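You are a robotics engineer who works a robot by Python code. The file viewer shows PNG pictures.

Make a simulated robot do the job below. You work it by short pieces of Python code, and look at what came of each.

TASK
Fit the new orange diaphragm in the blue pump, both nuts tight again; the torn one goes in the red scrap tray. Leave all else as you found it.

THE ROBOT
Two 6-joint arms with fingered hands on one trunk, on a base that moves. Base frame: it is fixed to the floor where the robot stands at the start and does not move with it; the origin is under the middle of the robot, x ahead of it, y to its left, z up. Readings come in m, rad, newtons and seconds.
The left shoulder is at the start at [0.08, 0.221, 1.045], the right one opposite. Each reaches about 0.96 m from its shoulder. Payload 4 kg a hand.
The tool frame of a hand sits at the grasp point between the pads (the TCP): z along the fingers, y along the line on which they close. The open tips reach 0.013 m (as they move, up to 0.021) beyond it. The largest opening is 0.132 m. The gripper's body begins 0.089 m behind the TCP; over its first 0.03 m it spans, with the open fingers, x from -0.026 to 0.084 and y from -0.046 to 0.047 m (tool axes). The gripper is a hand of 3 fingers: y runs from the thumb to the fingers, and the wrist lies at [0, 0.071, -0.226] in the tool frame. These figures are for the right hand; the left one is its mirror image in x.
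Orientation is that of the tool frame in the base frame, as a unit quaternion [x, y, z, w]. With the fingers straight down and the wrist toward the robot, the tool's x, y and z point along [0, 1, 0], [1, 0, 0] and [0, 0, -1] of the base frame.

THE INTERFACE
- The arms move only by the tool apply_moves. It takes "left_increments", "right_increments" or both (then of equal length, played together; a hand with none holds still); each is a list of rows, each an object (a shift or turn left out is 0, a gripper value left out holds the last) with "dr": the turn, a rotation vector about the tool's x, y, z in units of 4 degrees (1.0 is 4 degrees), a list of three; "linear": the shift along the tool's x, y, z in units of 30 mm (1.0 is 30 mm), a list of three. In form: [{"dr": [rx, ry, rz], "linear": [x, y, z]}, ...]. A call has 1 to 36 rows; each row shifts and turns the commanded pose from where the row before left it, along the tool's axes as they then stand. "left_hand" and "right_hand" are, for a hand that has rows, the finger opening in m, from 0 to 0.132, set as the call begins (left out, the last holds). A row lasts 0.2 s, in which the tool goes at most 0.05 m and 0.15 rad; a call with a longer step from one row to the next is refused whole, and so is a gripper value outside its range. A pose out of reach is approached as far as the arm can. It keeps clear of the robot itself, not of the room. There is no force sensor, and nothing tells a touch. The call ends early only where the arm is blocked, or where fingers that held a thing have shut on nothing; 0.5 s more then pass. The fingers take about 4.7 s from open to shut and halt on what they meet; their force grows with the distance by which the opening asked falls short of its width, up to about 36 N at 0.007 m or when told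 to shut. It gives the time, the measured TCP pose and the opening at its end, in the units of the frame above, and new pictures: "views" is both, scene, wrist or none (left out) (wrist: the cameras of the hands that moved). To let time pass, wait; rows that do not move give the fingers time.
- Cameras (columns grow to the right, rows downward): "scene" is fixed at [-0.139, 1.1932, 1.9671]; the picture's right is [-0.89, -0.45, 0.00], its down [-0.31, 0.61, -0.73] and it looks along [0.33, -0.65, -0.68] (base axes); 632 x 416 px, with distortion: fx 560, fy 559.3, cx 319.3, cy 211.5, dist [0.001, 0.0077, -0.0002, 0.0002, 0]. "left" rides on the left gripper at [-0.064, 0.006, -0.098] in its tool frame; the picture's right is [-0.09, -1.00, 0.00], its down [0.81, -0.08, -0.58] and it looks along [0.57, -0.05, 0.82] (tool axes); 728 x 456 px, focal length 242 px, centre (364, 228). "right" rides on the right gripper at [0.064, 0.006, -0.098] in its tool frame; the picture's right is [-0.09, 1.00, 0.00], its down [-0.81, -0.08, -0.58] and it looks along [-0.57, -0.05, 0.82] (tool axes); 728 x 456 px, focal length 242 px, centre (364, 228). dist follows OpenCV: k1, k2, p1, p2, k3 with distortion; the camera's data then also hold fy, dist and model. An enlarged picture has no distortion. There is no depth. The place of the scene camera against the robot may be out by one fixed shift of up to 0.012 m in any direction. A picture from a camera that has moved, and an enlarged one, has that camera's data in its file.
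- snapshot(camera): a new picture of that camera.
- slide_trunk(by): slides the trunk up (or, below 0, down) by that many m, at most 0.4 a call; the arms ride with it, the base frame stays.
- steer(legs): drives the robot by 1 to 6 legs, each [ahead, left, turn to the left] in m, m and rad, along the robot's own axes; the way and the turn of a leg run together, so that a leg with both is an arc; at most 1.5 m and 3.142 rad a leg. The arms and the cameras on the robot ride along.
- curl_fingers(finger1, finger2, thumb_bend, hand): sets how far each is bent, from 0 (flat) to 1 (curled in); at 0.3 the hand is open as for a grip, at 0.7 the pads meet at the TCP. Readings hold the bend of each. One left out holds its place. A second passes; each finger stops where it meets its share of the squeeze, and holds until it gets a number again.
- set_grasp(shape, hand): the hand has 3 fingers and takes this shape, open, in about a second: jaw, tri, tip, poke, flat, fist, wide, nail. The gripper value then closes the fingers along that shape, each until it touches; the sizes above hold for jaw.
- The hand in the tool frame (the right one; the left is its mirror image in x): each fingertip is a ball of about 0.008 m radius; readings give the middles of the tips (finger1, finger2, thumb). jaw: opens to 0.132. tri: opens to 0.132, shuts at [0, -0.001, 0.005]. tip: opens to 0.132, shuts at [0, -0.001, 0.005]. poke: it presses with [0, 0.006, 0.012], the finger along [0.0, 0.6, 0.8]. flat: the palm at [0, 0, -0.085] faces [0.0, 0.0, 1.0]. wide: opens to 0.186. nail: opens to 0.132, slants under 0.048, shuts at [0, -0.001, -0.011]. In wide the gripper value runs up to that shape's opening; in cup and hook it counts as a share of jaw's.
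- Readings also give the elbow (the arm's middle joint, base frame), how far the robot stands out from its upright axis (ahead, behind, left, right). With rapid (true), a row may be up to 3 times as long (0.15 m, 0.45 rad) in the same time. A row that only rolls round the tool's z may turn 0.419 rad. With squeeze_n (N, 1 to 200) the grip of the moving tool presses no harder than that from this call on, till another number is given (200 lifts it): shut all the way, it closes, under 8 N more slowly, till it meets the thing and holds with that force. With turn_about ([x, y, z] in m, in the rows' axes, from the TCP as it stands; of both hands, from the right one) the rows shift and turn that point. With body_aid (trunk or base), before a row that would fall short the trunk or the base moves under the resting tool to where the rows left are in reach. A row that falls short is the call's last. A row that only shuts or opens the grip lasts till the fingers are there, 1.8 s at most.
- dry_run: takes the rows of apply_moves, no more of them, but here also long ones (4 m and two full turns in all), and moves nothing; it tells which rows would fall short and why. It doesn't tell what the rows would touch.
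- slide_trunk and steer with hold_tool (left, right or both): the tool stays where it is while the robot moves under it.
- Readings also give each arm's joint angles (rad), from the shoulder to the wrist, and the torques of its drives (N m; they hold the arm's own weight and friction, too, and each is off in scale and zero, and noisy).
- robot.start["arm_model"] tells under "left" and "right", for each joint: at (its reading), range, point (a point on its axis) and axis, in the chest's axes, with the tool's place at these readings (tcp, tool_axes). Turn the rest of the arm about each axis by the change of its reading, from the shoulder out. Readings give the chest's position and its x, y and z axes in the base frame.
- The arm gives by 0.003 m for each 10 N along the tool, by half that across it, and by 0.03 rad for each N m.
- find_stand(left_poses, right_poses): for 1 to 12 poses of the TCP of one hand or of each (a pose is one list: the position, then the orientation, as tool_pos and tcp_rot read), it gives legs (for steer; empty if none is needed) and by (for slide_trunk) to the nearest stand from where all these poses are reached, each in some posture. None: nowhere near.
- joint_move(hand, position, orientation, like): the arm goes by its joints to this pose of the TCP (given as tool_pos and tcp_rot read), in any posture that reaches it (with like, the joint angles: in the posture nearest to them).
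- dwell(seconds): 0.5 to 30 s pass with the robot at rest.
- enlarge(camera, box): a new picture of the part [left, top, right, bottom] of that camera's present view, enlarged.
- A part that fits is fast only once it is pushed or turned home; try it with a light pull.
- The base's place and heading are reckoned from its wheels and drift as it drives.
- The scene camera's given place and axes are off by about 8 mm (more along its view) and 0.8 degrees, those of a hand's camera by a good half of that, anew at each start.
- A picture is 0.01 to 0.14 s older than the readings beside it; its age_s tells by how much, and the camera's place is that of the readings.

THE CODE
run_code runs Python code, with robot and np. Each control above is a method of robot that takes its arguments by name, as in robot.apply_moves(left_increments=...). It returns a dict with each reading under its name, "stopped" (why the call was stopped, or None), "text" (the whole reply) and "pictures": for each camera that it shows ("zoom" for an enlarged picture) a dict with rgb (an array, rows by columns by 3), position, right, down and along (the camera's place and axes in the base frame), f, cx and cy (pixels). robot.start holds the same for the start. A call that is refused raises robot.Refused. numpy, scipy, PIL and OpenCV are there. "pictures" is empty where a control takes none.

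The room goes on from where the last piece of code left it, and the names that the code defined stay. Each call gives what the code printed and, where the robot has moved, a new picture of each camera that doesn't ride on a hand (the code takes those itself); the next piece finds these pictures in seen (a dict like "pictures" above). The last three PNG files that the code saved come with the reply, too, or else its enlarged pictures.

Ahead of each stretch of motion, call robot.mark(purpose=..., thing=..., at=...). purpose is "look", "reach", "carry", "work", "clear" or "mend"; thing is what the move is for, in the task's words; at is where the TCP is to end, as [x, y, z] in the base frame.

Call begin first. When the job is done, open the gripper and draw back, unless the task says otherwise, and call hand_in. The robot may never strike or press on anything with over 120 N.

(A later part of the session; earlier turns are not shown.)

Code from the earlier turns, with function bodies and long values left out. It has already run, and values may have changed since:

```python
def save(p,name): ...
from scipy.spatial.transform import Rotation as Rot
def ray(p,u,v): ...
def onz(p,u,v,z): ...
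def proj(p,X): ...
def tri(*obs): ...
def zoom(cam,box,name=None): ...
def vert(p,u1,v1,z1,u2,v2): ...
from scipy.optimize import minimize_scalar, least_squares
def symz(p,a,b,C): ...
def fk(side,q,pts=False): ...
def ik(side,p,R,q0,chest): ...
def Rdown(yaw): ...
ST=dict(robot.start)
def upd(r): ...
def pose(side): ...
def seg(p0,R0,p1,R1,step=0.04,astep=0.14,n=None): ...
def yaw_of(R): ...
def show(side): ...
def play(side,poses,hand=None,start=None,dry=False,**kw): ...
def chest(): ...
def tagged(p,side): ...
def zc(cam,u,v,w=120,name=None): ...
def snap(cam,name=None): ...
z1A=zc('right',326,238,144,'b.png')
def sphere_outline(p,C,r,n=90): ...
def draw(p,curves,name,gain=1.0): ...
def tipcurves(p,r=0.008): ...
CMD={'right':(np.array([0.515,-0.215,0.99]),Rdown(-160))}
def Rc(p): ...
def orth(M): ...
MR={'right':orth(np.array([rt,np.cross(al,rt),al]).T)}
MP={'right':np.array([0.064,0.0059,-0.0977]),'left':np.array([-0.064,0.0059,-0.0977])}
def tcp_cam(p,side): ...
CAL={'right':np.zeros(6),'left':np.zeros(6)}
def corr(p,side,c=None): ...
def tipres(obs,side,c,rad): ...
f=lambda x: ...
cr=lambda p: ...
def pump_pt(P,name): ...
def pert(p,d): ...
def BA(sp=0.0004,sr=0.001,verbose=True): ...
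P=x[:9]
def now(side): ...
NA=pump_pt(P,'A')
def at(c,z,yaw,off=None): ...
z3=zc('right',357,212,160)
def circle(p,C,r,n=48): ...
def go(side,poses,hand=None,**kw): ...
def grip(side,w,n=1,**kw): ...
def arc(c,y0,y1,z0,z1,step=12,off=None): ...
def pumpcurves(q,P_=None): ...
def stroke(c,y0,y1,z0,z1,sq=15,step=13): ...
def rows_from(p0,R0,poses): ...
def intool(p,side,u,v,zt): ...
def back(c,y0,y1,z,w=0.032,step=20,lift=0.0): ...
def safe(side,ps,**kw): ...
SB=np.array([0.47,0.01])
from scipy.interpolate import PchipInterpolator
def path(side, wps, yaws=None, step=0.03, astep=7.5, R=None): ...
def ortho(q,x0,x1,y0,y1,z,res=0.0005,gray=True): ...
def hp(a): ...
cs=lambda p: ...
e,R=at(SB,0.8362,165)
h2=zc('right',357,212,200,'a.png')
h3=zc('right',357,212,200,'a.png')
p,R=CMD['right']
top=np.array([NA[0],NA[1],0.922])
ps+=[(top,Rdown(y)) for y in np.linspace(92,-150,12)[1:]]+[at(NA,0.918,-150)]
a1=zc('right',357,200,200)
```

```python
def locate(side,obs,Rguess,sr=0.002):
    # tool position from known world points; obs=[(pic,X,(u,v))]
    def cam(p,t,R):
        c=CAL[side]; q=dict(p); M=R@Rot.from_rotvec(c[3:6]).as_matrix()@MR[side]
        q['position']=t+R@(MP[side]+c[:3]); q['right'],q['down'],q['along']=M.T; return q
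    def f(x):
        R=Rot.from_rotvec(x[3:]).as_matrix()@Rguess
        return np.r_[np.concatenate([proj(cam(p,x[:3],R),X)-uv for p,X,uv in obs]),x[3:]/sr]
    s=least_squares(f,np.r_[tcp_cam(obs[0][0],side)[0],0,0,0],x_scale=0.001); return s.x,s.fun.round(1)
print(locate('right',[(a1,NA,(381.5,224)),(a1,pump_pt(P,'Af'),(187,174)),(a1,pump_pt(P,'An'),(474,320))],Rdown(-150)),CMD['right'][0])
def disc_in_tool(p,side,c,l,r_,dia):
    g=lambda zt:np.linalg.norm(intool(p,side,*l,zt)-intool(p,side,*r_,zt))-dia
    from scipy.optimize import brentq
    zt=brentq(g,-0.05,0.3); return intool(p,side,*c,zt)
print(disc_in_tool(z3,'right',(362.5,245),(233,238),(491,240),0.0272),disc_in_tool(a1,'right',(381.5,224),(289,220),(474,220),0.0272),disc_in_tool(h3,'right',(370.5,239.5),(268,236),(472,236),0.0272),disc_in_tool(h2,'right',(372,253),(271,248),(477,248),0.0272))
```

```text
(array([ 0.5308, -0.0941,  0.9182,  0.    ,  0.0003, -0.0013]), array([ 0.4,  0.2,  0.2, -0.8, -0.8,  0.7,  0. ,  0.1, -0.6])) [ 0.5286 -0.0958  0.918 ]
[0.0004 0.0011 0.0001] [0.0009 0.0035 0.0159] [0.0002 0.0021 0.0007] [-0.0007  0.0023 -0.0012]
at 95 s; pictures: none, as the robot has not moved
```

```python
CMD['right']=(np.array([0.5307,-0.0943,0.918]),CMD['right'][1])
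t,R=at(NA,0.9015,-150)
robot.mark(purpose="reach",thing="second nut of the pump",at=t.tolist())
r=safe('right',[(t+[0,0,0.010],R),(t+[0,0,0.003],R),(t,R)],hand=0.032)
a2=zc('right',357,212,160,'a.png')
robot.mark(purpose="work",thing="unscrew the second nut",at=t.tolist())
r=safe('right',[CMD['right']]+arc(NA,-150,-120,0.9015,0.9015,6),hand=0.0,squeeze_n=25)
a3=zc('right',357,180,300); draw(a3,pumpcurves(cr(a3)),'b.png')
```

```text
right t 96.4 stop None p [ 0.5289 -0.0979  0.9035] yaw -150.0 z [ 0.0027  0.0007 -1.    ] w 0.0303
   tips [[0.012, 0.0244, 0.0052], [-0.0122, 0.024, 0.0045], [-0.0002, -0.024, 0.004]] q [-0.22, 0.066, 0.0, 1.361, 0.279, -0.768, 2.705] tau [1.17, 9.84, -1.17, 5.85, 0.34, 0.56, -0.17]
right t 99.1 stop None p [ 0.5277 -0.0964  0.9023] yaw -120.5 z [ 0.0035  0.0053 -1.    ] w 0.0192
   tips [[0.0124, 0.0165, 0.0052], [-0.0121, 0.0171, 0.0053], [0.0008, -0.0171, 0.003]] q [-0.148, 0.124, 0.0, 1.288, 0.632, -1.021, 2.018] tau [2.66, 13.07, -0.56, 5.74, 0.07, 0.42, -0.37]
at 99 s; pictures: scene, a.png, b.png
```

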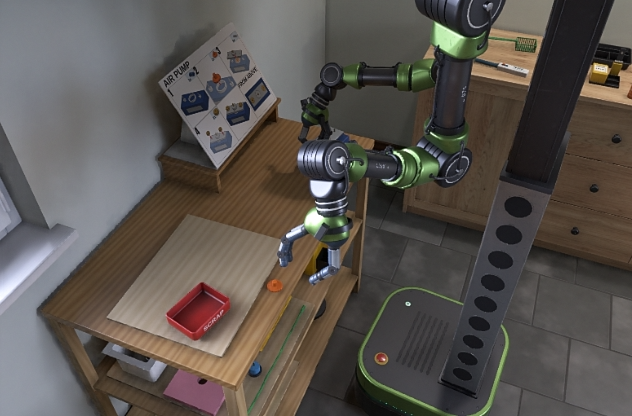

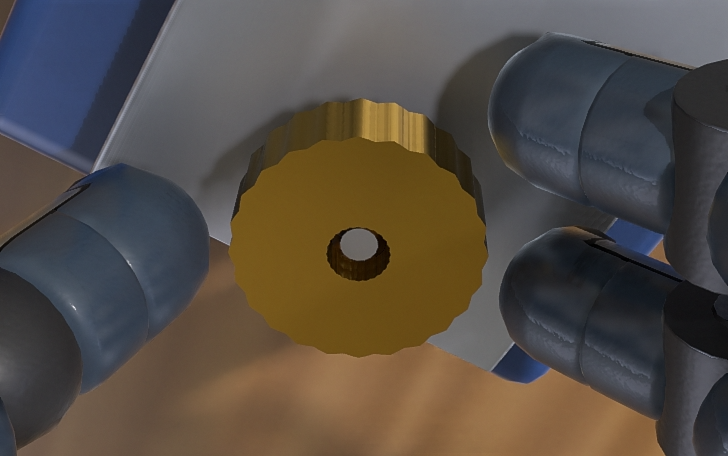

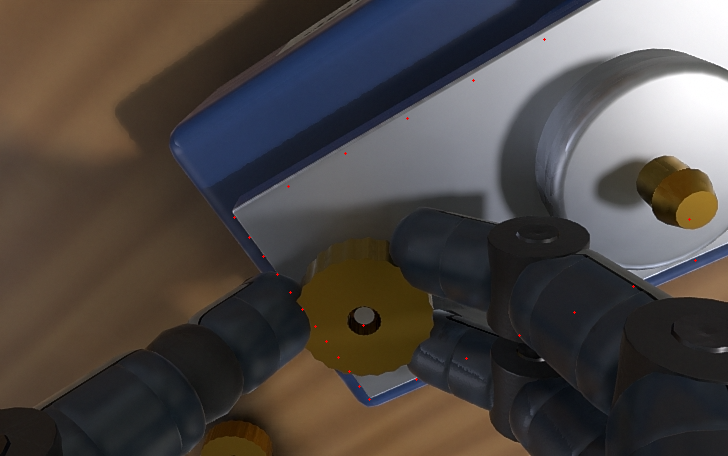

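```python
NA2=NA+[0,0.0005,0]; TIGHT_A=a2; TIGHT_B=z3
robot.mark(purpose="work",thing="unscrew the second nut",at=[NA[0],NA[1],0.9025])
r=safe('right',arc(NA2,-120,180,0.9015,0.9024,13),squeeze_n=15)
z7=zc('right',357,212,128,'a.png')
r=back(NA2,180,-150,0.9024)
z8=zc('right',357,212,160,'b.png')
```

```text
right t 104.4 stop None p [ 0.5303 -0.0987  0.9035] yaw 179.8 z [ 0.0028 -0.     -1.    ] w 0.0186
   tips [[0.0124, 0.0165, 0.0052], [-0.0122, 0.0159, 0.005], [0.0004, -0.0179, 0.0044]] q [-0.314, 0.066, 0.0, 1.361, -0.297, -0.771, -2.679] tau [1.14, 9.66, -0.58, 5.76, 0.16, 0.73, -0.05]
right t 109.8 stop None p [ 0.5291 -0.0971  0.9019] yaw -150.0 z [ 0.001   0.0017 -1.    ] w 0.0321
   tips [[0.0119, 0.0246, 0.0049], [-0.012, 0.0242, 0.0047], [-0.0004, -0.0245, 0.0035]] q [-0.222, 0.068, 0.0, 1.36, 0.281, -0.77, 2.705] tau [0.94, 9.54, -1.47, 5.84, 0.05, 0.5, -0.08]
at 110 s; pictures: scene, a.png, b.png
```

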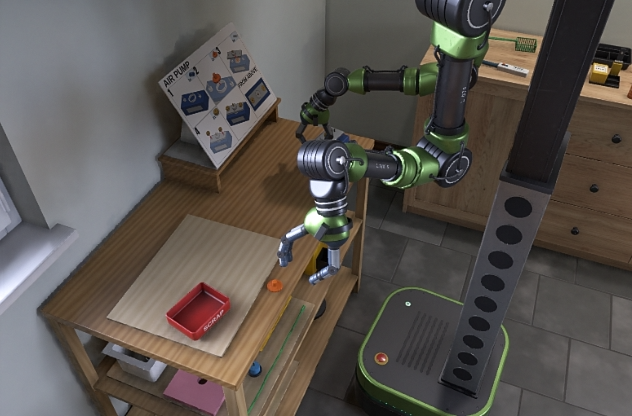

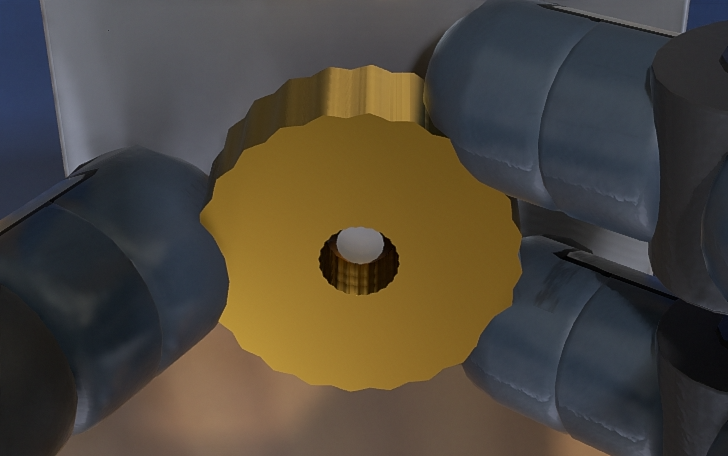

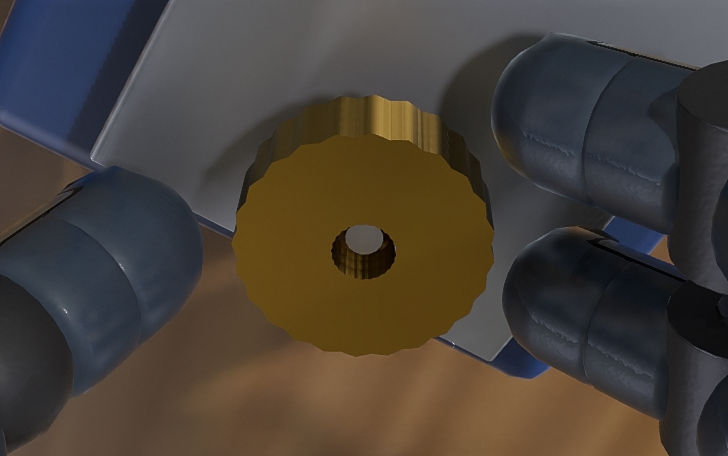

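```python
def stroke(c,y0,y1,z0,z1,sq=15,step=13):
    return safe('right',[CMD['right']]+arc(c,y0,y1,z0,z1,step),hand=0.0,squeeze_n=sq)
robot.mark(purpose="work",thing="unscrew the second nut",at=[NA[0],NA[1],0.907])
r=stroke(NA2,-150,183,0.9024,0.9035)
r=back(NA2,183,-150,0.9035)
r=stroke(NA2,-150,183,0.9035,0.9050)
z7=zc('right',357,212,128,'a.png')
```

```text
right t 116.6 stop None p [ 0.5286 -0.0978  0.9027] yaw -177.2 z [-0.0014  0.0014 -1.    ] w 0.0192
   tips [[0.0125, 0.0163, 0.0053], [-0.0121, 0.0158, 0.0056], [-0.0009, -0.0176, 0.0032]] q [-0.305, 0.065, 0.0, 1.365, -0.237, -0.761, -2.768] tau [1.16, 10.2, -1.29, 5.85, 0.03, 0.5, -0.23]
right t 122.0 stop None p [ 0.5287 -0.0974  0.9024] yaw -150.1 z [ 0.0035 -0.002  -1.    ] w 0.0312
   tips [[0.0125, 0.0239, 0.0054], [-0.0121, 0.0233, 0.0052], [0.0004, -0.0252, 0.0033]] q [-0.225, 0.065, 0.0, 1.363, 0.271, -0.764, 2.714] tau [0.75, 9.92, -1.24, 5.67, 0.12, 0.47, -0.11]
right t 128.9 stop None p [ 0.5287 -0.0978  0.9032] yaw -177.2 z [-0.0013 -0.0043 -1.    ] w 0.0184
   tips [[0.0122, 0.0162, 0.0048], [-0.012, 0.0161, 0.0048], [0.0008, -0.0182, 0.0038]] q [-0.307, 0.065, 0.0, 1.367, -0.243, -0.764, -2.768] tau [1.72, 11.21, -1.08, 7.08, -0.27, 0.69, -0.19]
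at 129 s; pictures: scene, a.png
```

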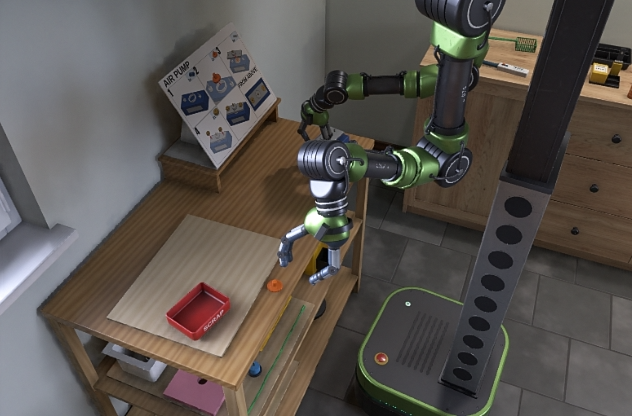

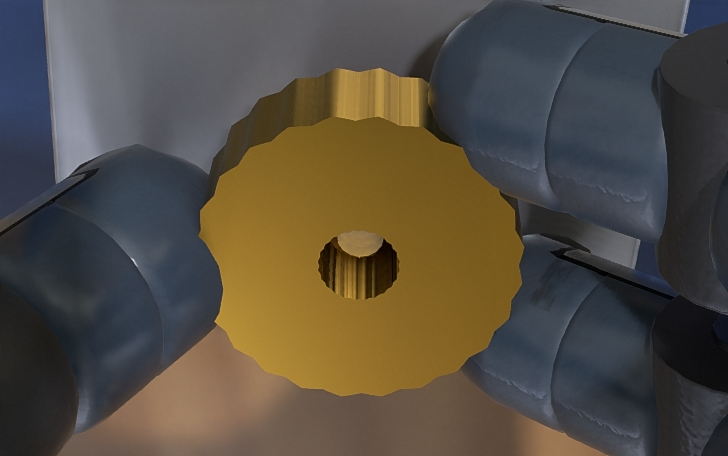

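```python
CMD['right']=(CMD['right'][0]-[0,0,0.0018],CMD['right'][1])
r=back(NA2,183,-150,0.9043)
z8=zc('right',357,212,160,'b.png')
r=stroke(NA2,-150,183,0.9043,0.9064)
z7=zc('right',357,212,128,'a.png')
```

```text
right t 134.3 stop None p [ 0.5286 -0.0975  0.9063] yaw -150.1 z [ 0.0003  0.0045 -1.    ] w 0.0312
   tips [[0.012, 0.0241, 0.0054], [-0.0117, 0.0244, 0.0068], [0.0001, -0.0243, 0.0038]] q [-0.22, 0.065, 0.0, 1.375, 0.278, -0.782, 2.71] tau [1.12, 10.57, -1.38, 5.53, 0.14, 0.56, -0.11]
right t 141.2 stop None p [ 0.5284 -0.0972  0.9077] yaw -176.8 z [-0.0014 -0.0015 -1.    ] w 0.0176
   tips [[0.0114, 0.0173, 0.0048], [-0.012, 0.0159, 0.005], [0.0006, -0.0184, 0.0043]] q [-0.304, 0.059, 0.0, 1.384, -0.23, -0.771, -2.782] tau [1.48, 11.7, -1.0, 7.74, -0.14, 0.9, -0.14]
at 141 s; pictures: scene, b.png, a.png
```

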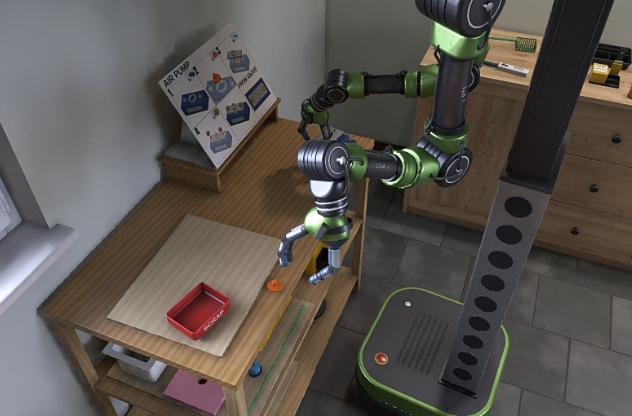

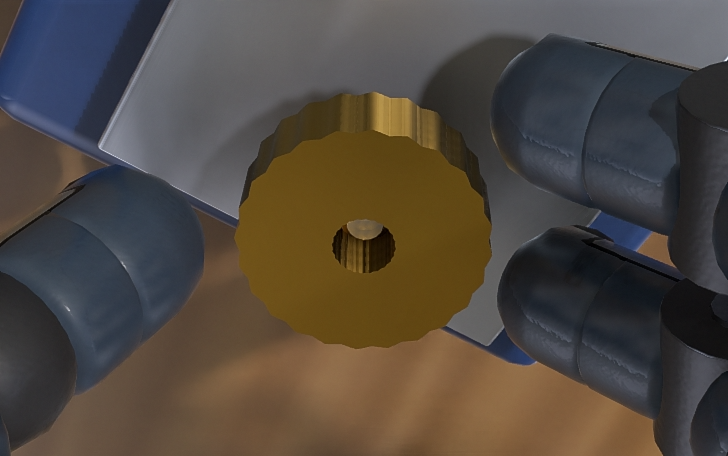

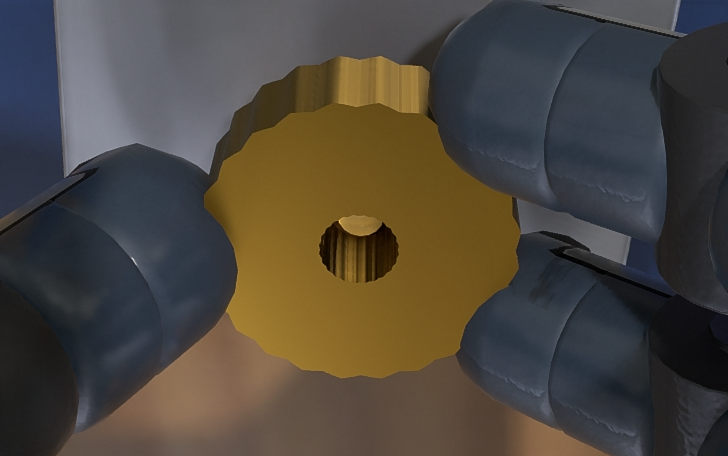

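```python
r=back(NA2,183,-150,0.9050)
r=safe('right',[CMD['right']]+arc(NA2,-150,30,0.9050,0.9058,13)+arc(NA2,30,170,0.9058,0.9082,13),hand=0.0,squeeze_n=15)
z7=zc('right',357,212,128,'a.png')
```

```text
right t 146.5 stop None p [ 0.5289 -0.097   0.9077] yaw -149.8 z [ 0.0047  0.0042 -1.    ] w 0.0322
   tips [[0.0122, 0.0246, 0.0054], [-0.0114, 0.0242, 0.0043], [0.0015, -0.0247, 0.0033]] q [-0.22, 0.061, 0.0, 1.379, 0.283, -0.78, 2.704] tau [1.23, 9.0, -1.09, 6.36, 0.2, 0.55, -0.13]
right t 153.1 stop None p [ 0.5295 -0.0976  0.9107] yaw 169.9 z [ 0.0033  0.0054 -1.    ] w 0.0195
   tips [[0.0124, 0.0163, 0.0048], [-0.0116, 0.017, 0.0059], [0.0008, -0.0182, 0.0039]] q [-0.34, 0.072, 0.0, 1.379, -0.428, -0.862, -2.442] tau [1.45, 10.32, -1.28, 5.85, -0.02, 0.57, -0.14]
at 153 s; pictures: scene, a.png
```

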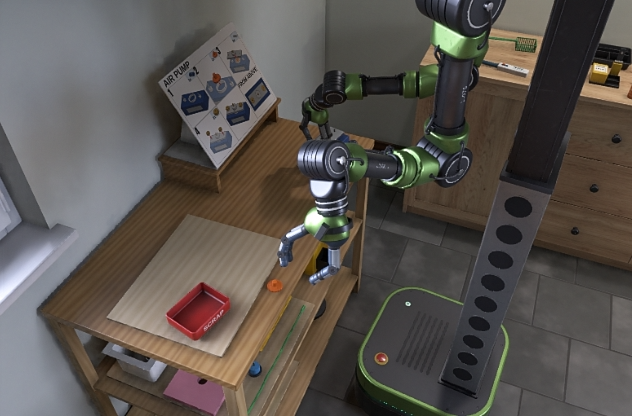

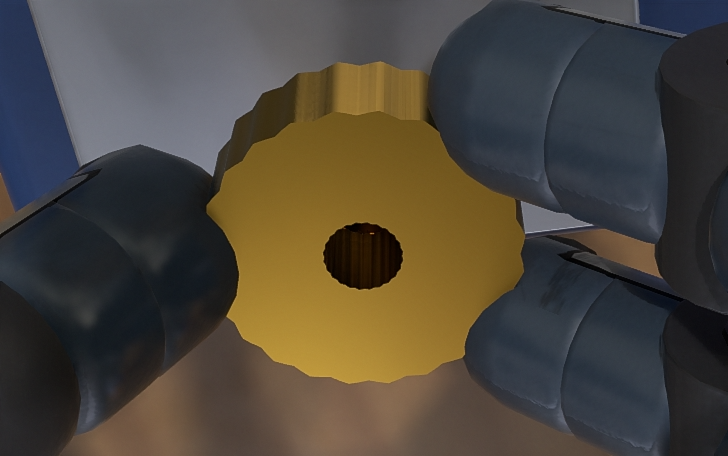

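```python
HELD_A=z7; POSE_A=CMD['right']
SA=np.array([0.535,-0.005]); e,Re=at(SA,0.8338,170)
p,R=CMD['right']
robot.mark(purpose="carry",thing="second nut to the table",at=e.tolist())
r=safe('right',[(p+[0,0,d],R) for d in (0.003,0.007,0.013,0.022)])
h1A=zc('right',357,200,200,'a.png')
```

```text
right t 154.4 stop None p [ 0.5289 -0.0975  0.9334] yaw 169.8 z [ 0.0033  0.0054 -1.    ] w 0.0195
   tips [[0.0124, 0.0163, 0.0048], [-0.0116, 0.017, 0.0059], [0.0008, -0.0182, 0.0039]] q [-0.34, 0.058, 0.0, 1.461, -0.407, -0.923, -2.475] tau [1.13, 10.4, -1.19, 6.34, -0.18, 0.34, -0.2]
at 154 s; pictures: scene, a.png
```

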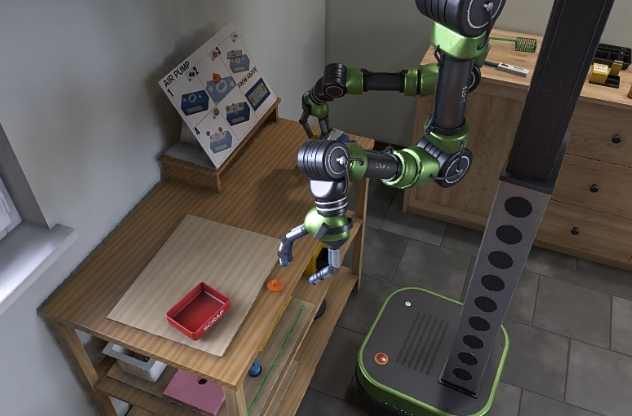

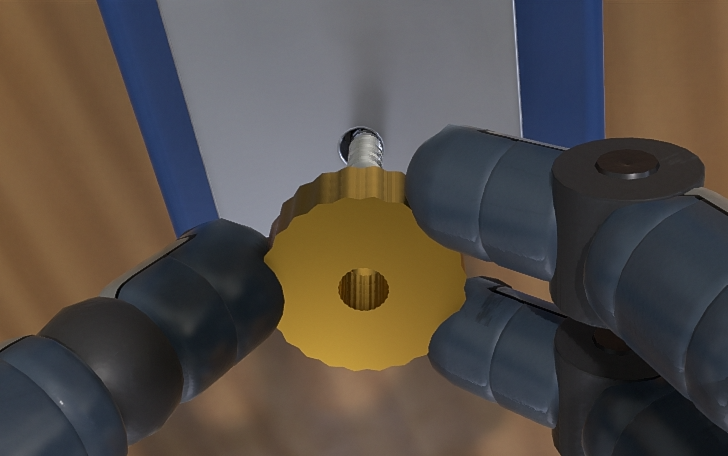

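```python
p,R=CMD['right']
ps=path('right',[[e[0],e[1]-0.025,0.925],e+[0,0,0.055],e+[0,0,0.005]])+[(e+[0,0,0.0015],Re),(e,Re)]
r=safe('right',ps)
h2A=zc('right',357,212,200,'b.png')
robot.mark(purpose="clear",thing="second nut",at=[e[0],e[1],0.86])
r=grip('right',0.036)
h3A=zc('right',357,212,200,'a.png'); PICK_A=CMD['right']
```

```text
right t 156.8 stop None p [ 0.5365 -0.0062  0.8366] yaw 169.9 z [ 0.0015  0.0013 -1.    ] w 0.0195
   tips [[0.0124, 0.0163, 0.0048], [-0.0116, 0.017, 0.0059], [0.0008, -0.0182, 0.0039]] q [-0.531, 0.314, 0.0, 0.819, -0.712, -0.693, -1.977] tau [1.44, 15.47, -1.05, 4.8, -0.43, 0.26, 0.0]
right t 157.9 stop None p [ 0.5365 -0.006   0.8367] yaw 169.9 z [ 0.0015  0.0013 -1.    ] w 0.0362
   tips [[0.0119, 0.0247, 0.0047], [-0.012, 0.0269, 0.0053], [-0.0004, -0.0272, 0.0037]] q [-0.531, 0.314, 0.0, 0.819, -0.712, -0.693, -1.977] tau [1.56, 13.84, -0.76, 4.79, -0.31, 0.18, -0.05]
at 158 s; pictures: scene, b.png, a.png
```

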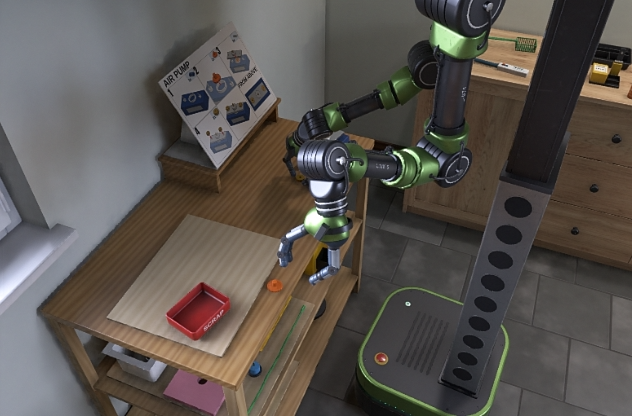

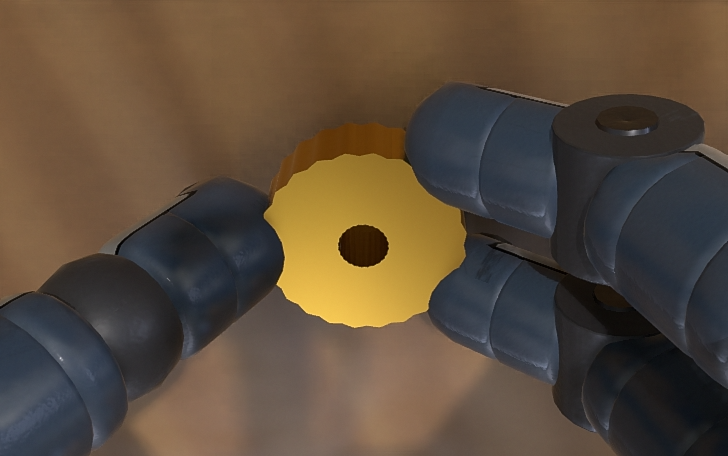

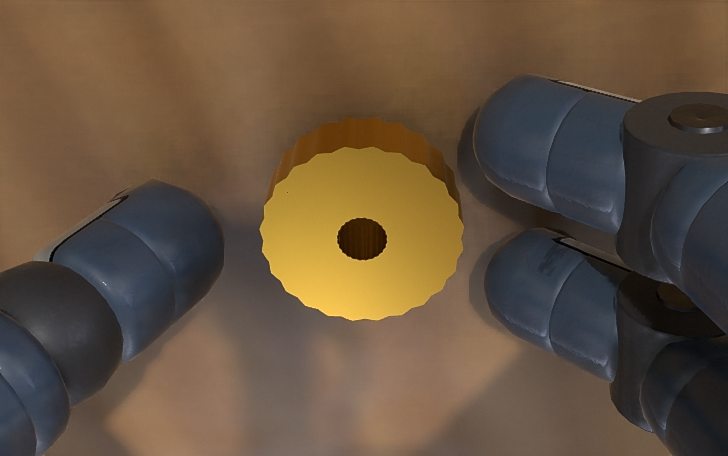

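```python
PC=np.array([P[0],P[1]]); YC=180-np.degrees(P[2]); print(YC)
q=cr(z1A)
for z in (0.899,0.901,0.903): print(z,(onz(q,420,38,z)+onz(q,408,204,z))/2,np.linalg.norm(onz(q,313,115,z)-onz(q,514,128,z)))
CMD['left']=now('left'); print(CMD['left'])
def lpath(p0,R0,wps,yaws,n):
    # left: blend away the start tilt while following waypoints
    W=np.array([p0]+[np.array(w,float) for w in wps]); s=np.linspace(0,1,len(W)); f=PchipInterpolator(s,np.c_[W,yaws])
    tilt=Rot.from_matrix(Rdown(yaws[0]).T@R0).as_rotvec(); out=[]
    for u in np.linspace(0,1,n+1)[1:]:
        v=f(u); out.append((v[:3],Rdown(v[3])@Rot.from_rotvec(tilt*(1-u)).as_matrix()))
    return out
lps=lpath(*CMD['left'],[[0.32,0.50,1.06],[0.40,0.38,1.0]],[-4,-62,-120],16)
print(play('left',lps,start=CMD['left'],dry=True))
qq=np.array(ST['left_joint angles'])
for pp,RR in lps[::3]:
    qq,e_=ik('left',pp,RR,qq,chest()); print(qq,round(e_,4))
for pp,y in (([0.48,0.1,0.97],-160),([PC[0],PC[1],0.93],-195),([PC[0],PC[1],0.885],-195),([0.48,0.2,0.95],-155),([0.505,0.575,0.90],-125),([0.505,0.575,0.86],-125),([0.389,0.41,0.84],-125)):
    qq,e_=ik('left',np.array(pp),Rdown(y),qq,chest()); print(pp,y,qq,round(e_,4))
```

```text
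173.78258657873187
0.899 [ 0.5218 -0.1532  0.899 ] 0.03648522690898739
0.901 [ 0.5218 -0.1545  0.901 ] 0.03609847464726038
0.903 [ 0.5219 -0.1558  0.903 ] 0.035711722385533363
(array([0.2283, 0.5509, 1.1231]), array([[-0.0625,  0.9407,  0.3335],
       [ 0.9373, -0.0595,  0.3434],
       [ 0.3429,  0.334 , -0.878 ]]))
every row is in reach
left fingertips at the last pose, as now bent (base frame): [[0.373, 0.356, 0.995], [0.394, 0.344, 0.995], [0.417, 0.408, 0.996]]
[ 1.0427 -0.1814  0.      2.2371 -0.494  -1.8852 -1.2516] 0.0
[ 0.965  -0.1589  0.      2.1557 -0.4719 -1.7627 -1.5403] 0.0
[ 0.8524 -0.1487  0.      2.0822 -0.4612 -1.634  -1.7969] 0.0
[ 0.7132 -0.1537  0.      2.0196 -0.4562 -1.494  -2.0253] 0.0
[ 0.5351 -0.1828  0.      1.9755 -0.4607 -1.3479 -2.2123] 0.0
[ 0.3289 -0.218   0.      1.9321 -0.4728 -1.1936 -2.3657] 0.0
[0.48, 0.1, 0.97] -160 [-0.4139 -0.0487  0.      1.6815 -0.5093 -1.1426 -2.2813] 0.0
[np.float64(0.5216153370715371), np.float64(-0.1542919625580557), 0.93] -195 [-0.7656  0.4262  0.      0.9377 -0.4531 -0.7845 -2.4094] 0.0
[np.float64(0.5216153370715371), np.float64(-0.1542919625580557), 0.885] -195 [-0.7658  0.514   0.      0.6497 -0.5708 -0.6096 -2.2566] 0.0
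[0.48, 0.2, 0.95] -155 [-0.1534 -0.1094  0.      1.6853 -0.4345 -1.0132 -2.427 ] 0.0
[0.505, 0.575, 0.9] -125 [ 0.656   0.3451  0.      0.9701 -0.3179 -0.666  -2.6534] 0.0
[0.505, 0.575, 0.86] -125 [ 0.6561  0.4235  0.      0.7177 -0.4118 -0.5032 -2.5412] 0.0
[0.389, 0.41, 0.84] -125 [ 0.4531 -0.1383  0.      1.3804 -0.5211 -0.6787 -2.3198] 0.0
at 158 s; pictures: scene
```

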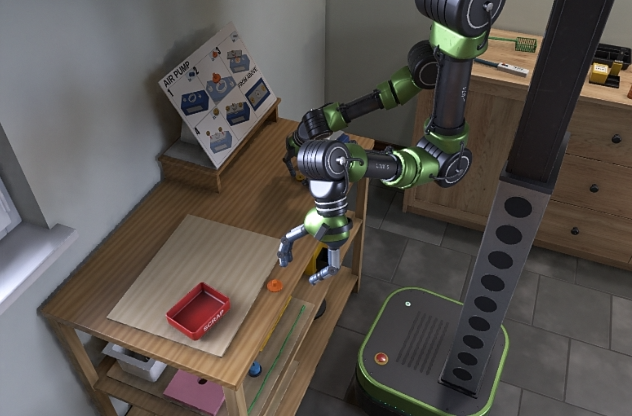

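```python
def both(lp,rp,lh=None,rh=None,**kw):
    n=max(len(lp),len(rp)); lp=lp+[lp[-1]]*(n-len(lp)); rp=rp+[rp[-1]]*(n-len(rp))
    a={'left_increments':rows_from(*CMD['left'],lp),'right_increments':rows_from(*CMD['right'],rp)}
    t=robot.dry_run(**a)['text']
    if not t.startswith('every'): raise RuntimeError(t)
    if lh is not None:a['left_hand']=lh
    if rh is not None:a['right_hand']=rh
    r=upd(robot.apply_moves(**a,**kw)); show('left');show('right')
    CMD['left']=lp[-1];CMD['right']=rp[-1]
    if r['stopped'] or 'out of reach' in r['text']: raise RuntimeError(r['text'])
    return r
p,R=CMD['right']; e,Re=at(PC,0.915,YC)
rp=path('right',[p+[0,0,0.035],[0.533,-0.03,0.925],[e[0]+0.002,e[1]+0.03,0.942],e+[0,0,0.015],e],yaws=[170,170,171,173,YC,YC])
robot.mark(purpose="reach",thing="cover of the pump",at=[e[0],e[1],0.9013])
r=both(lps,rp,rh=0.046,lh=0.032)
c1=zc('right',357,200,400); draw(c1,pumpcurves(cr(c1)),'a.png'); c1b=zc('right',365,75,240,'b.png')
L3=snap('left','c.png')
```

```text
left t 162.4 stop None p [0.4001 0.3793 0.9988] yaw -119.8 z [ 0.0005  0.0019 -1.    ] w 0.0325
   tips [[-0.0119, 0.024, 0.0052], [0.0123, 0.0238, 0.0047], [0.0006, -0.0242, 0.0045]] q [0.326, -0.22, 0.0, 1.939, -0.478, -1.197, -2.36] tau [-0.17, 5.36, 0.17, 5.32, -0.46, 0.21, -0.01]
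right t 162.4 stop None p [ 0.5234 -0.1572  0.9172] yaw 173.8 z [ 0.0013 -0.0015 -1.    ] w 0.0465
   tips [[0.0121, 0.0306, 0.0052], [-0.0124, 0.0318, 0.0052], [-0.0001, -0.0321, 0.0044]] q [-0.192, 0.005, 0.0, 1.475, -0.267, -0.82, -2.726] tau [1.59, 8.78, -0.6, 6.05, -0.16, 0.41, -0.07]
at 162 s; pictures: scene, a.png, b.png, c.png
```

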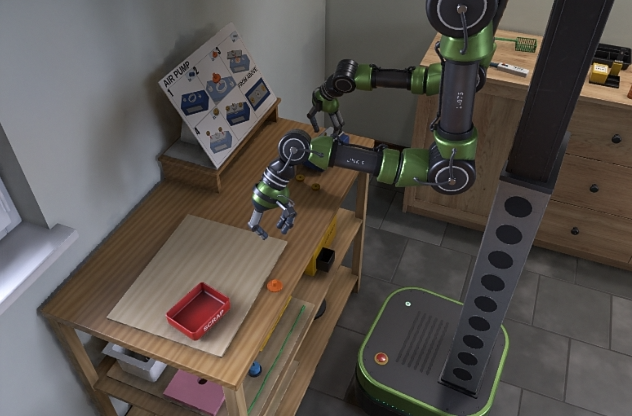

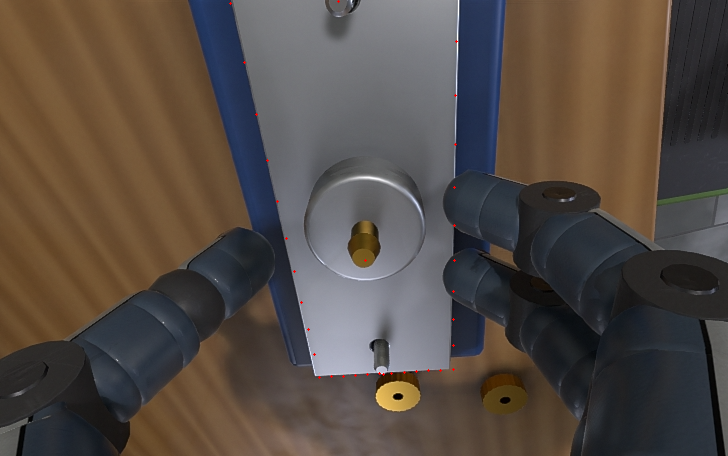

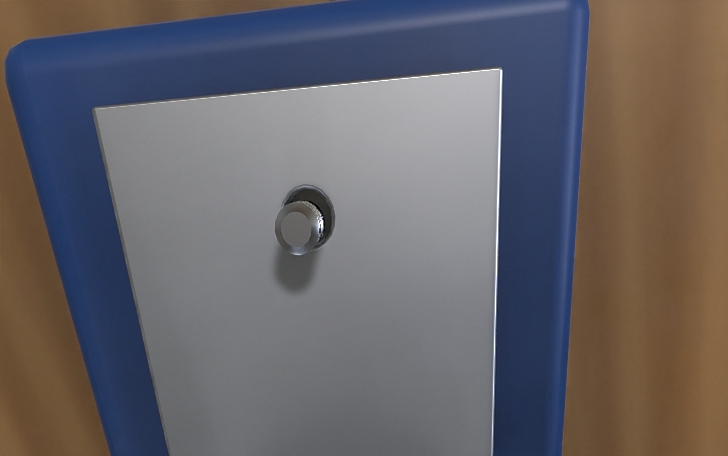

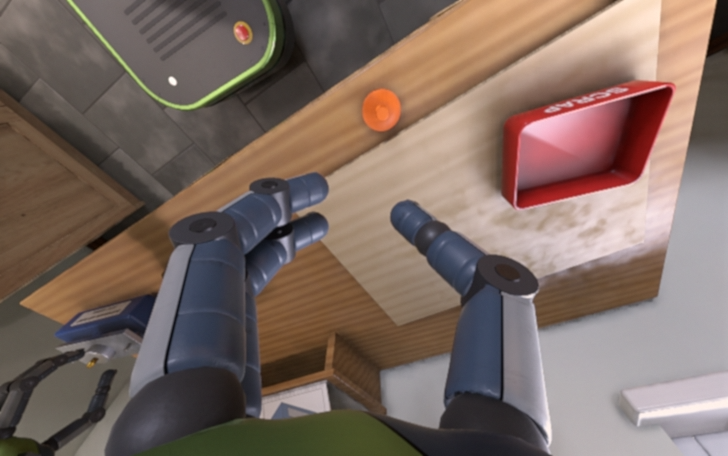

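```python
c1c=zc('right',365,275,200,'a.png')
l3D=zc('left',381,110,128,'b.png'); l3T=zc('left',360,208,180); draw(l3T,tipcurves(corr(l3T,'left')),'c.png')
print(locate('right',[(c1,pump_pt(P,'S'),(363.5,258)),(c1,pump_pt(P,'Af'),(314,376)),(c1,pump_pt(P,'An'),(450,369)),(c1b,pump_pt(P,'Bf'),(94,108)),(c1b,pump_pt(P,'Bn'),(502,68))],Rdown(YC),0.004),CMD['right'][0],now('right')[0])
```

```text
(array([ 0.5227, -0.155 ,  0.9161, -0.0032, -0.0007,  0.0117]), array([ 0.5,  0.3,  1.7, -0.2, -0.4, -0.2, -0.5,  0.3, -0.2, -0.3, -0.8,
       -0.2,  2.9])) [ 0.5224 -0.1544  0.915 ] [ 0.5228 -0.1556  0.9161]
at 162 s; pictures: a.png, b.png, c.png
```

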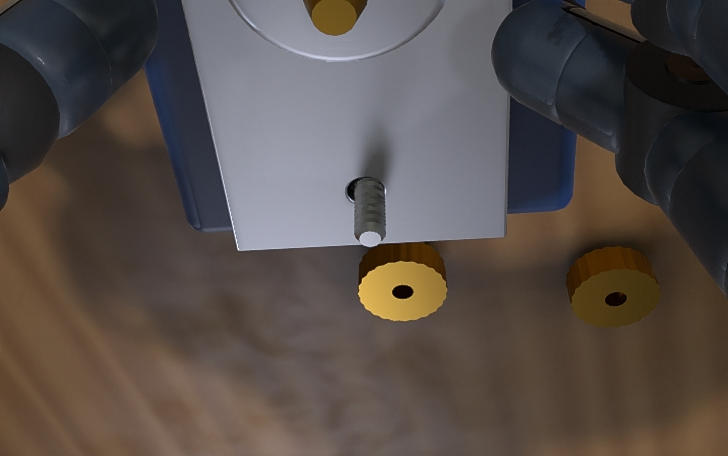

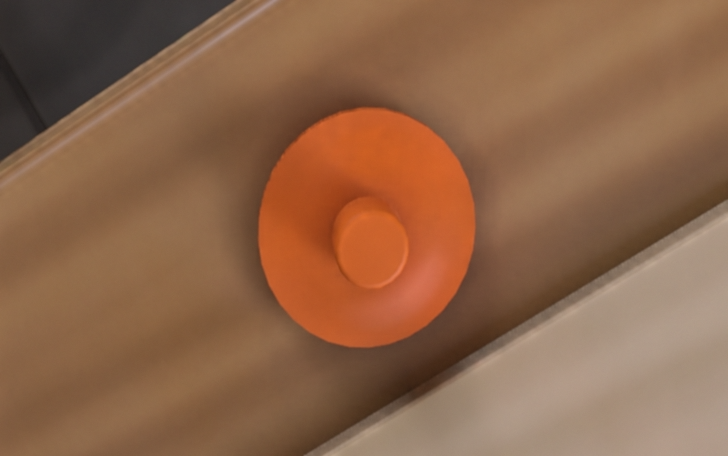

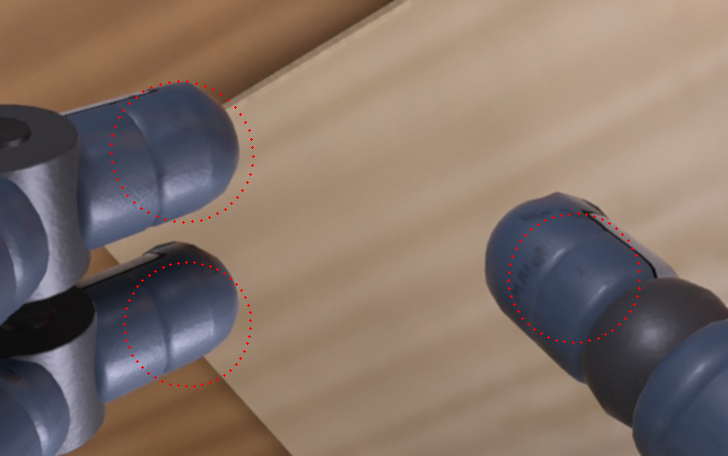

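```python
CMD['right']=(np.array([0.5227,-0.155,0.9161]),CMD['right'][1])
t,R=at(PC,0.9014,YC)
robot.mark(purpose="reach",thing="cover of the pump",at=t.tolist())
r=safe('right',[(t+[0,0,0.008],R),(t+[0,0,0.002],R),(t,R)])
c2o=zc('right',357,165,440)
r=grip('right',0.0,squeeze_n=18)
c2=zc('right',357,165,440,'a.png'); c2b=zc('right',345,70,140,'b.png'); c2c=zc('right',365,290,140,'c.png'); POSE_C=CMD['right']
```

```text
right t 163.4 stop None p [ 0.522  -0.156   0.9026] yaw 173.8 z [ 0.0027 -0.003  -1.    ] w 0.0465
   tips [[0.0121, 0.0306, 0.0052], [-0.0124, 0.0318, 0.0052], [-0.0001, -0.0321, 0.0044]] q [-0.194, 0.014, 0.0, 1.424, -0.279, -0.777, -2.707] tau [0.92, 8.96, -1.46, 5.08, -0.33, 0.56, -0.05]
right t 165.0 stop None p [ 0.5221 -0.1555  0.9024] yaw 173.8 z [ 0.0027 -0.003  -1.    ] w 0.0303
   tips [[0.0121, 0.0221, 0.0046], [-0.0123, 0.0224, 0.0053], [0.0003, -0.0219, 0.0039]] q [-0.194, 0.014, 0.0, 1.422, -0.279, -0.778, -2.709] tau [1.8, 7.87, -0.86, 5.96, -0.18, 0.38, -0.23]
at 165 s; pictures: scene, a.png, b.png, c.png
```

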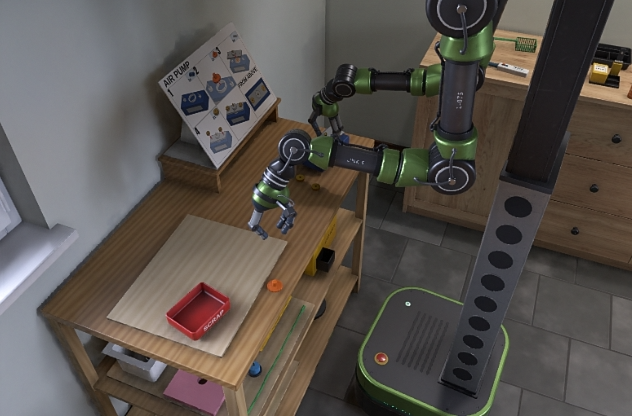

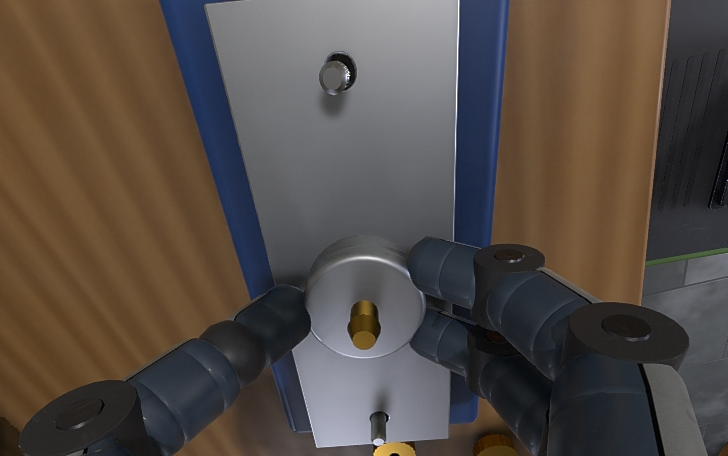

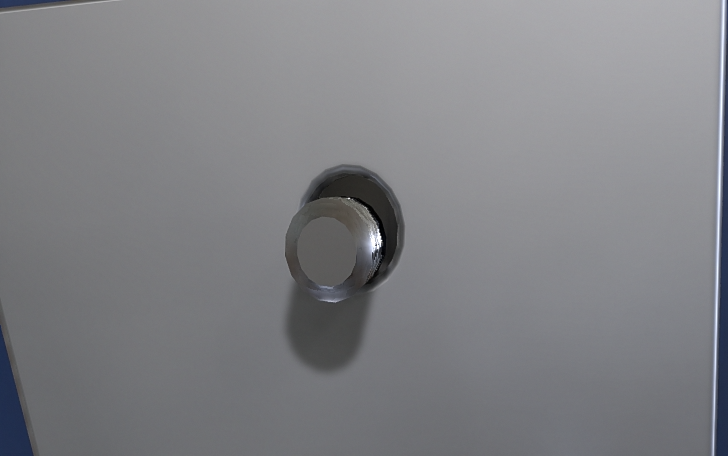

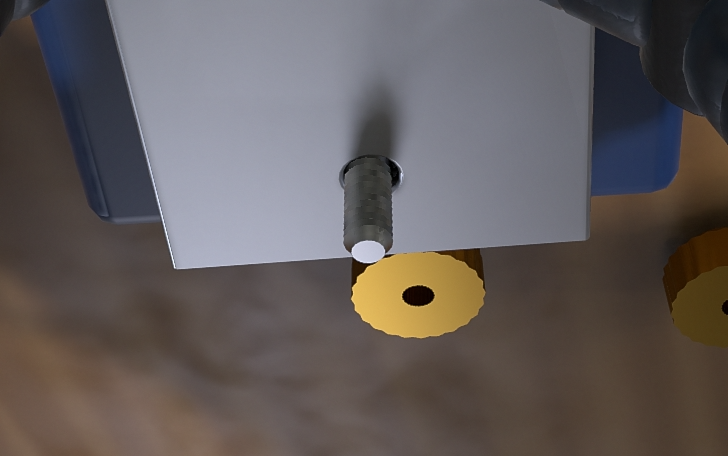

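```python
p,R=CMD['right']
robot.mark(purpose="carry",thing="cover off the pump",at=(p+[0,0,0.032]).tolist())
r=safe('right',[(p+[0,0,d],R) for d in (0.002,0.005,0.009,0.014,0.019,0.025,0.032)])
c3=zc('right',357,165,440,'a.png'); c3b=zc('right',345,70,140,'b.png'); c3c=zc('right',365,290,140); sc=zc('scene',330,135,90,'c.png')
```

```text
right t 166.8 stop None p [ 0.5223 -0.1576  0.9341] yaw 173.8 z [ 0.0055 -0.0031 -1.    ] w 0.03
   tips [[0.0121, 0.0221, 0.0046], [-0.0123, 0.0224, 0.0053], [0.0003, -0.0219, 0.0039]] q [-0.192, -0.005, 0.0, 1.538, -0.255, -0.869, -2.744] tau [1.52, 9.96, -0.87, 7.29, -0.08, 0.51, -0.19]
at 167 s; pictures: scene, a.png, b.png, c.png
```

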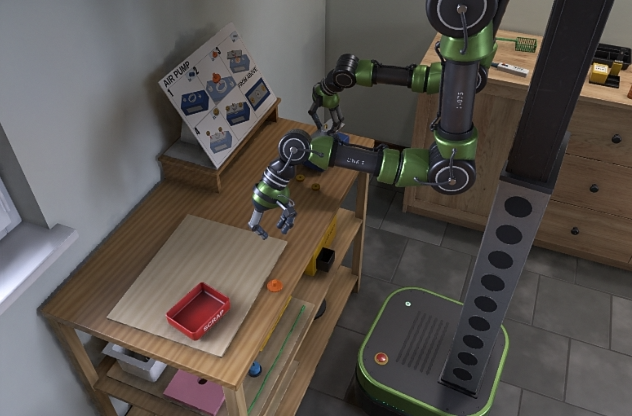

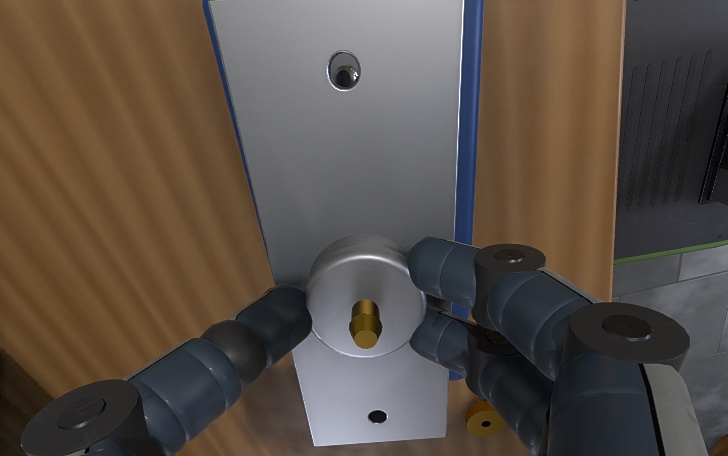

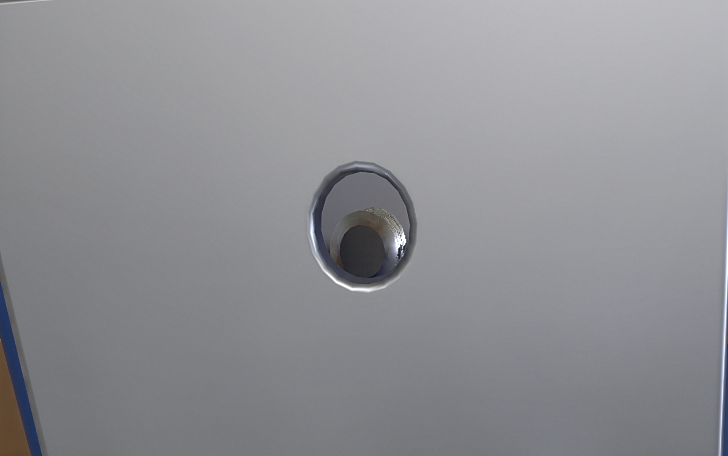

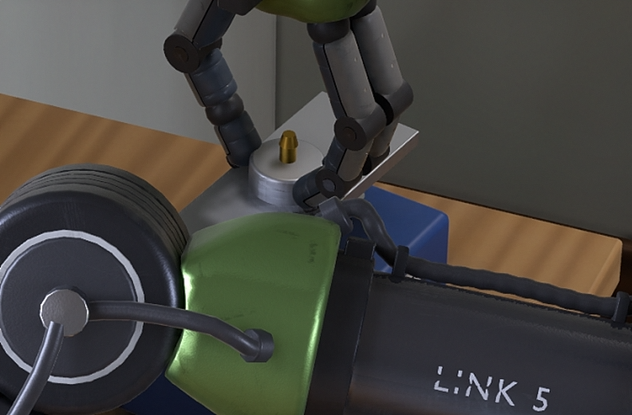

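```python
LIFT_C=CMD['right']; YL=-190
rp=path('right',[[0.518,-0.19,0.955],[0.48,-0.39,0.975]],yaws=[YC,YC-4,142],step=0.025)
lp=path('left',[[0.48,0.12,0.98],[PC[0]+0.003,PC[1],0.935]],yaws=[-120,-156,YL],step=0.033)
robot.mark(purpose="reach",thing="torn diaphragm",at=[PC[0],PC[1],0.935])
r=both(lp,rp)
L4=snap('left','a.png'); l4=zc('left',368,170,200,'b.png'); V5=snap('right','c.png')
```

```text
left t 171.9 stop None p [ 0.5244 -0.1561  0.9337] yaw 169.9 z [ 0.0028 -0.0002 -1.    ] w 0.0325
   tips [[-0.0119, 0.024, 0.0052], [0.0123, 0.0238, 0.0047], [0.0006, -0.0242, 0.0045]] q [-0.775, 0.428, 0.0, 0.956, -0.511, -0.843, -2.306] tau [0.52, 18.61, 0.14, 5.16, -0.33, 0.29, -0.07]
right t 171.9 stop None p [ 0.4814 -0.3916  0.9761] yaw 142.1 z [ 0.      0.0045 -1.    ] w 0.0302
   tips [[0.0121, 0.0221, 0.0046], [-0.0123, 0.0224, 0.0053], [0.0003, -0.0219, 0.0039]] q [0.354, -0.045, 0.0, 1.705, -0.232, -1.0, -2.773] tau [1.21, 8.94, -0.63, 6.48, -0.28, 0.52, -0.04]
at 172 s; pictures: scene, a.png, b.png, c.png
```

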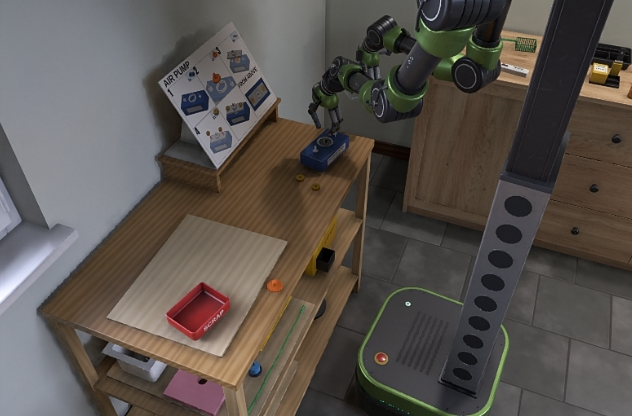

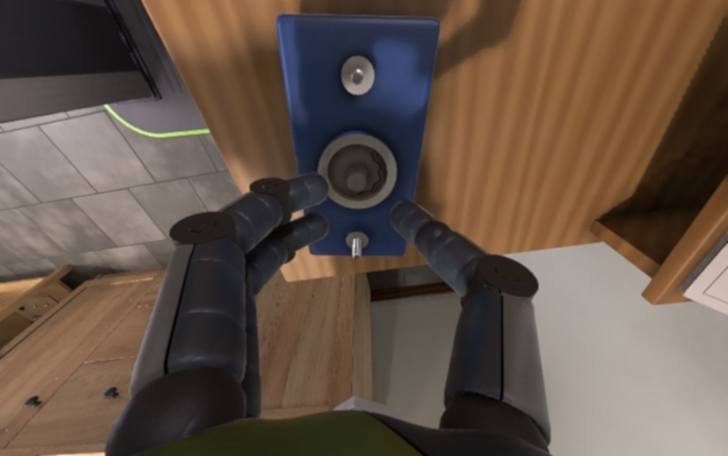

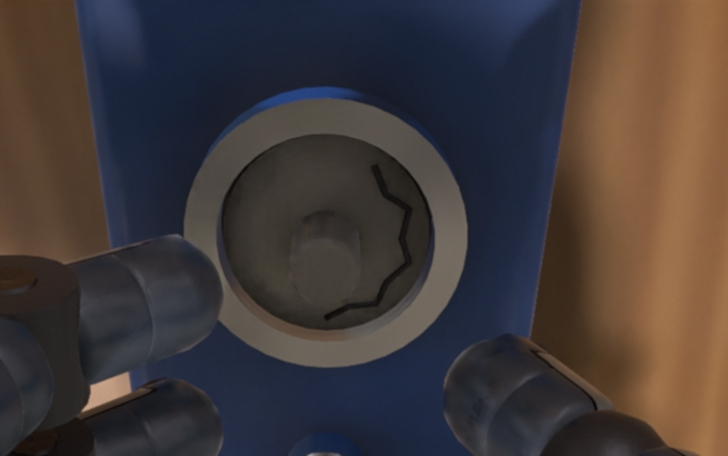

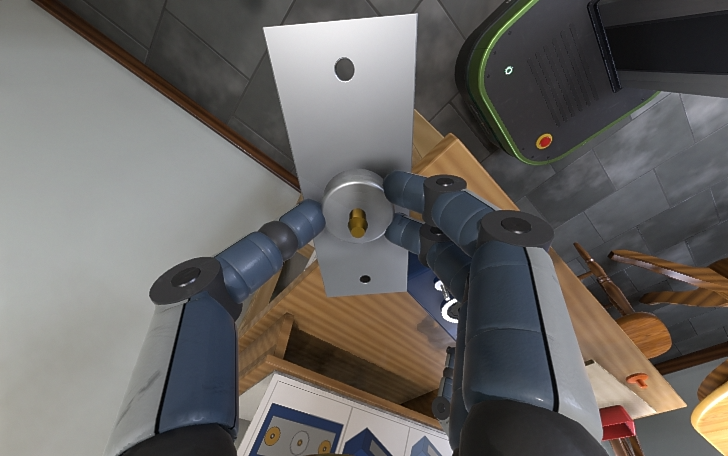

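```python
l4A=zc('left',358,76,128); l4B=zc('left',358,225,140); s4=zc('scene',326,140,70,'c.png')
draw(l4A,[],'a.png',1.2); draw(l4B,[],'b.png',1.5)
```

```text
at 172 s; pictures: c.png, a.png, b.png
```

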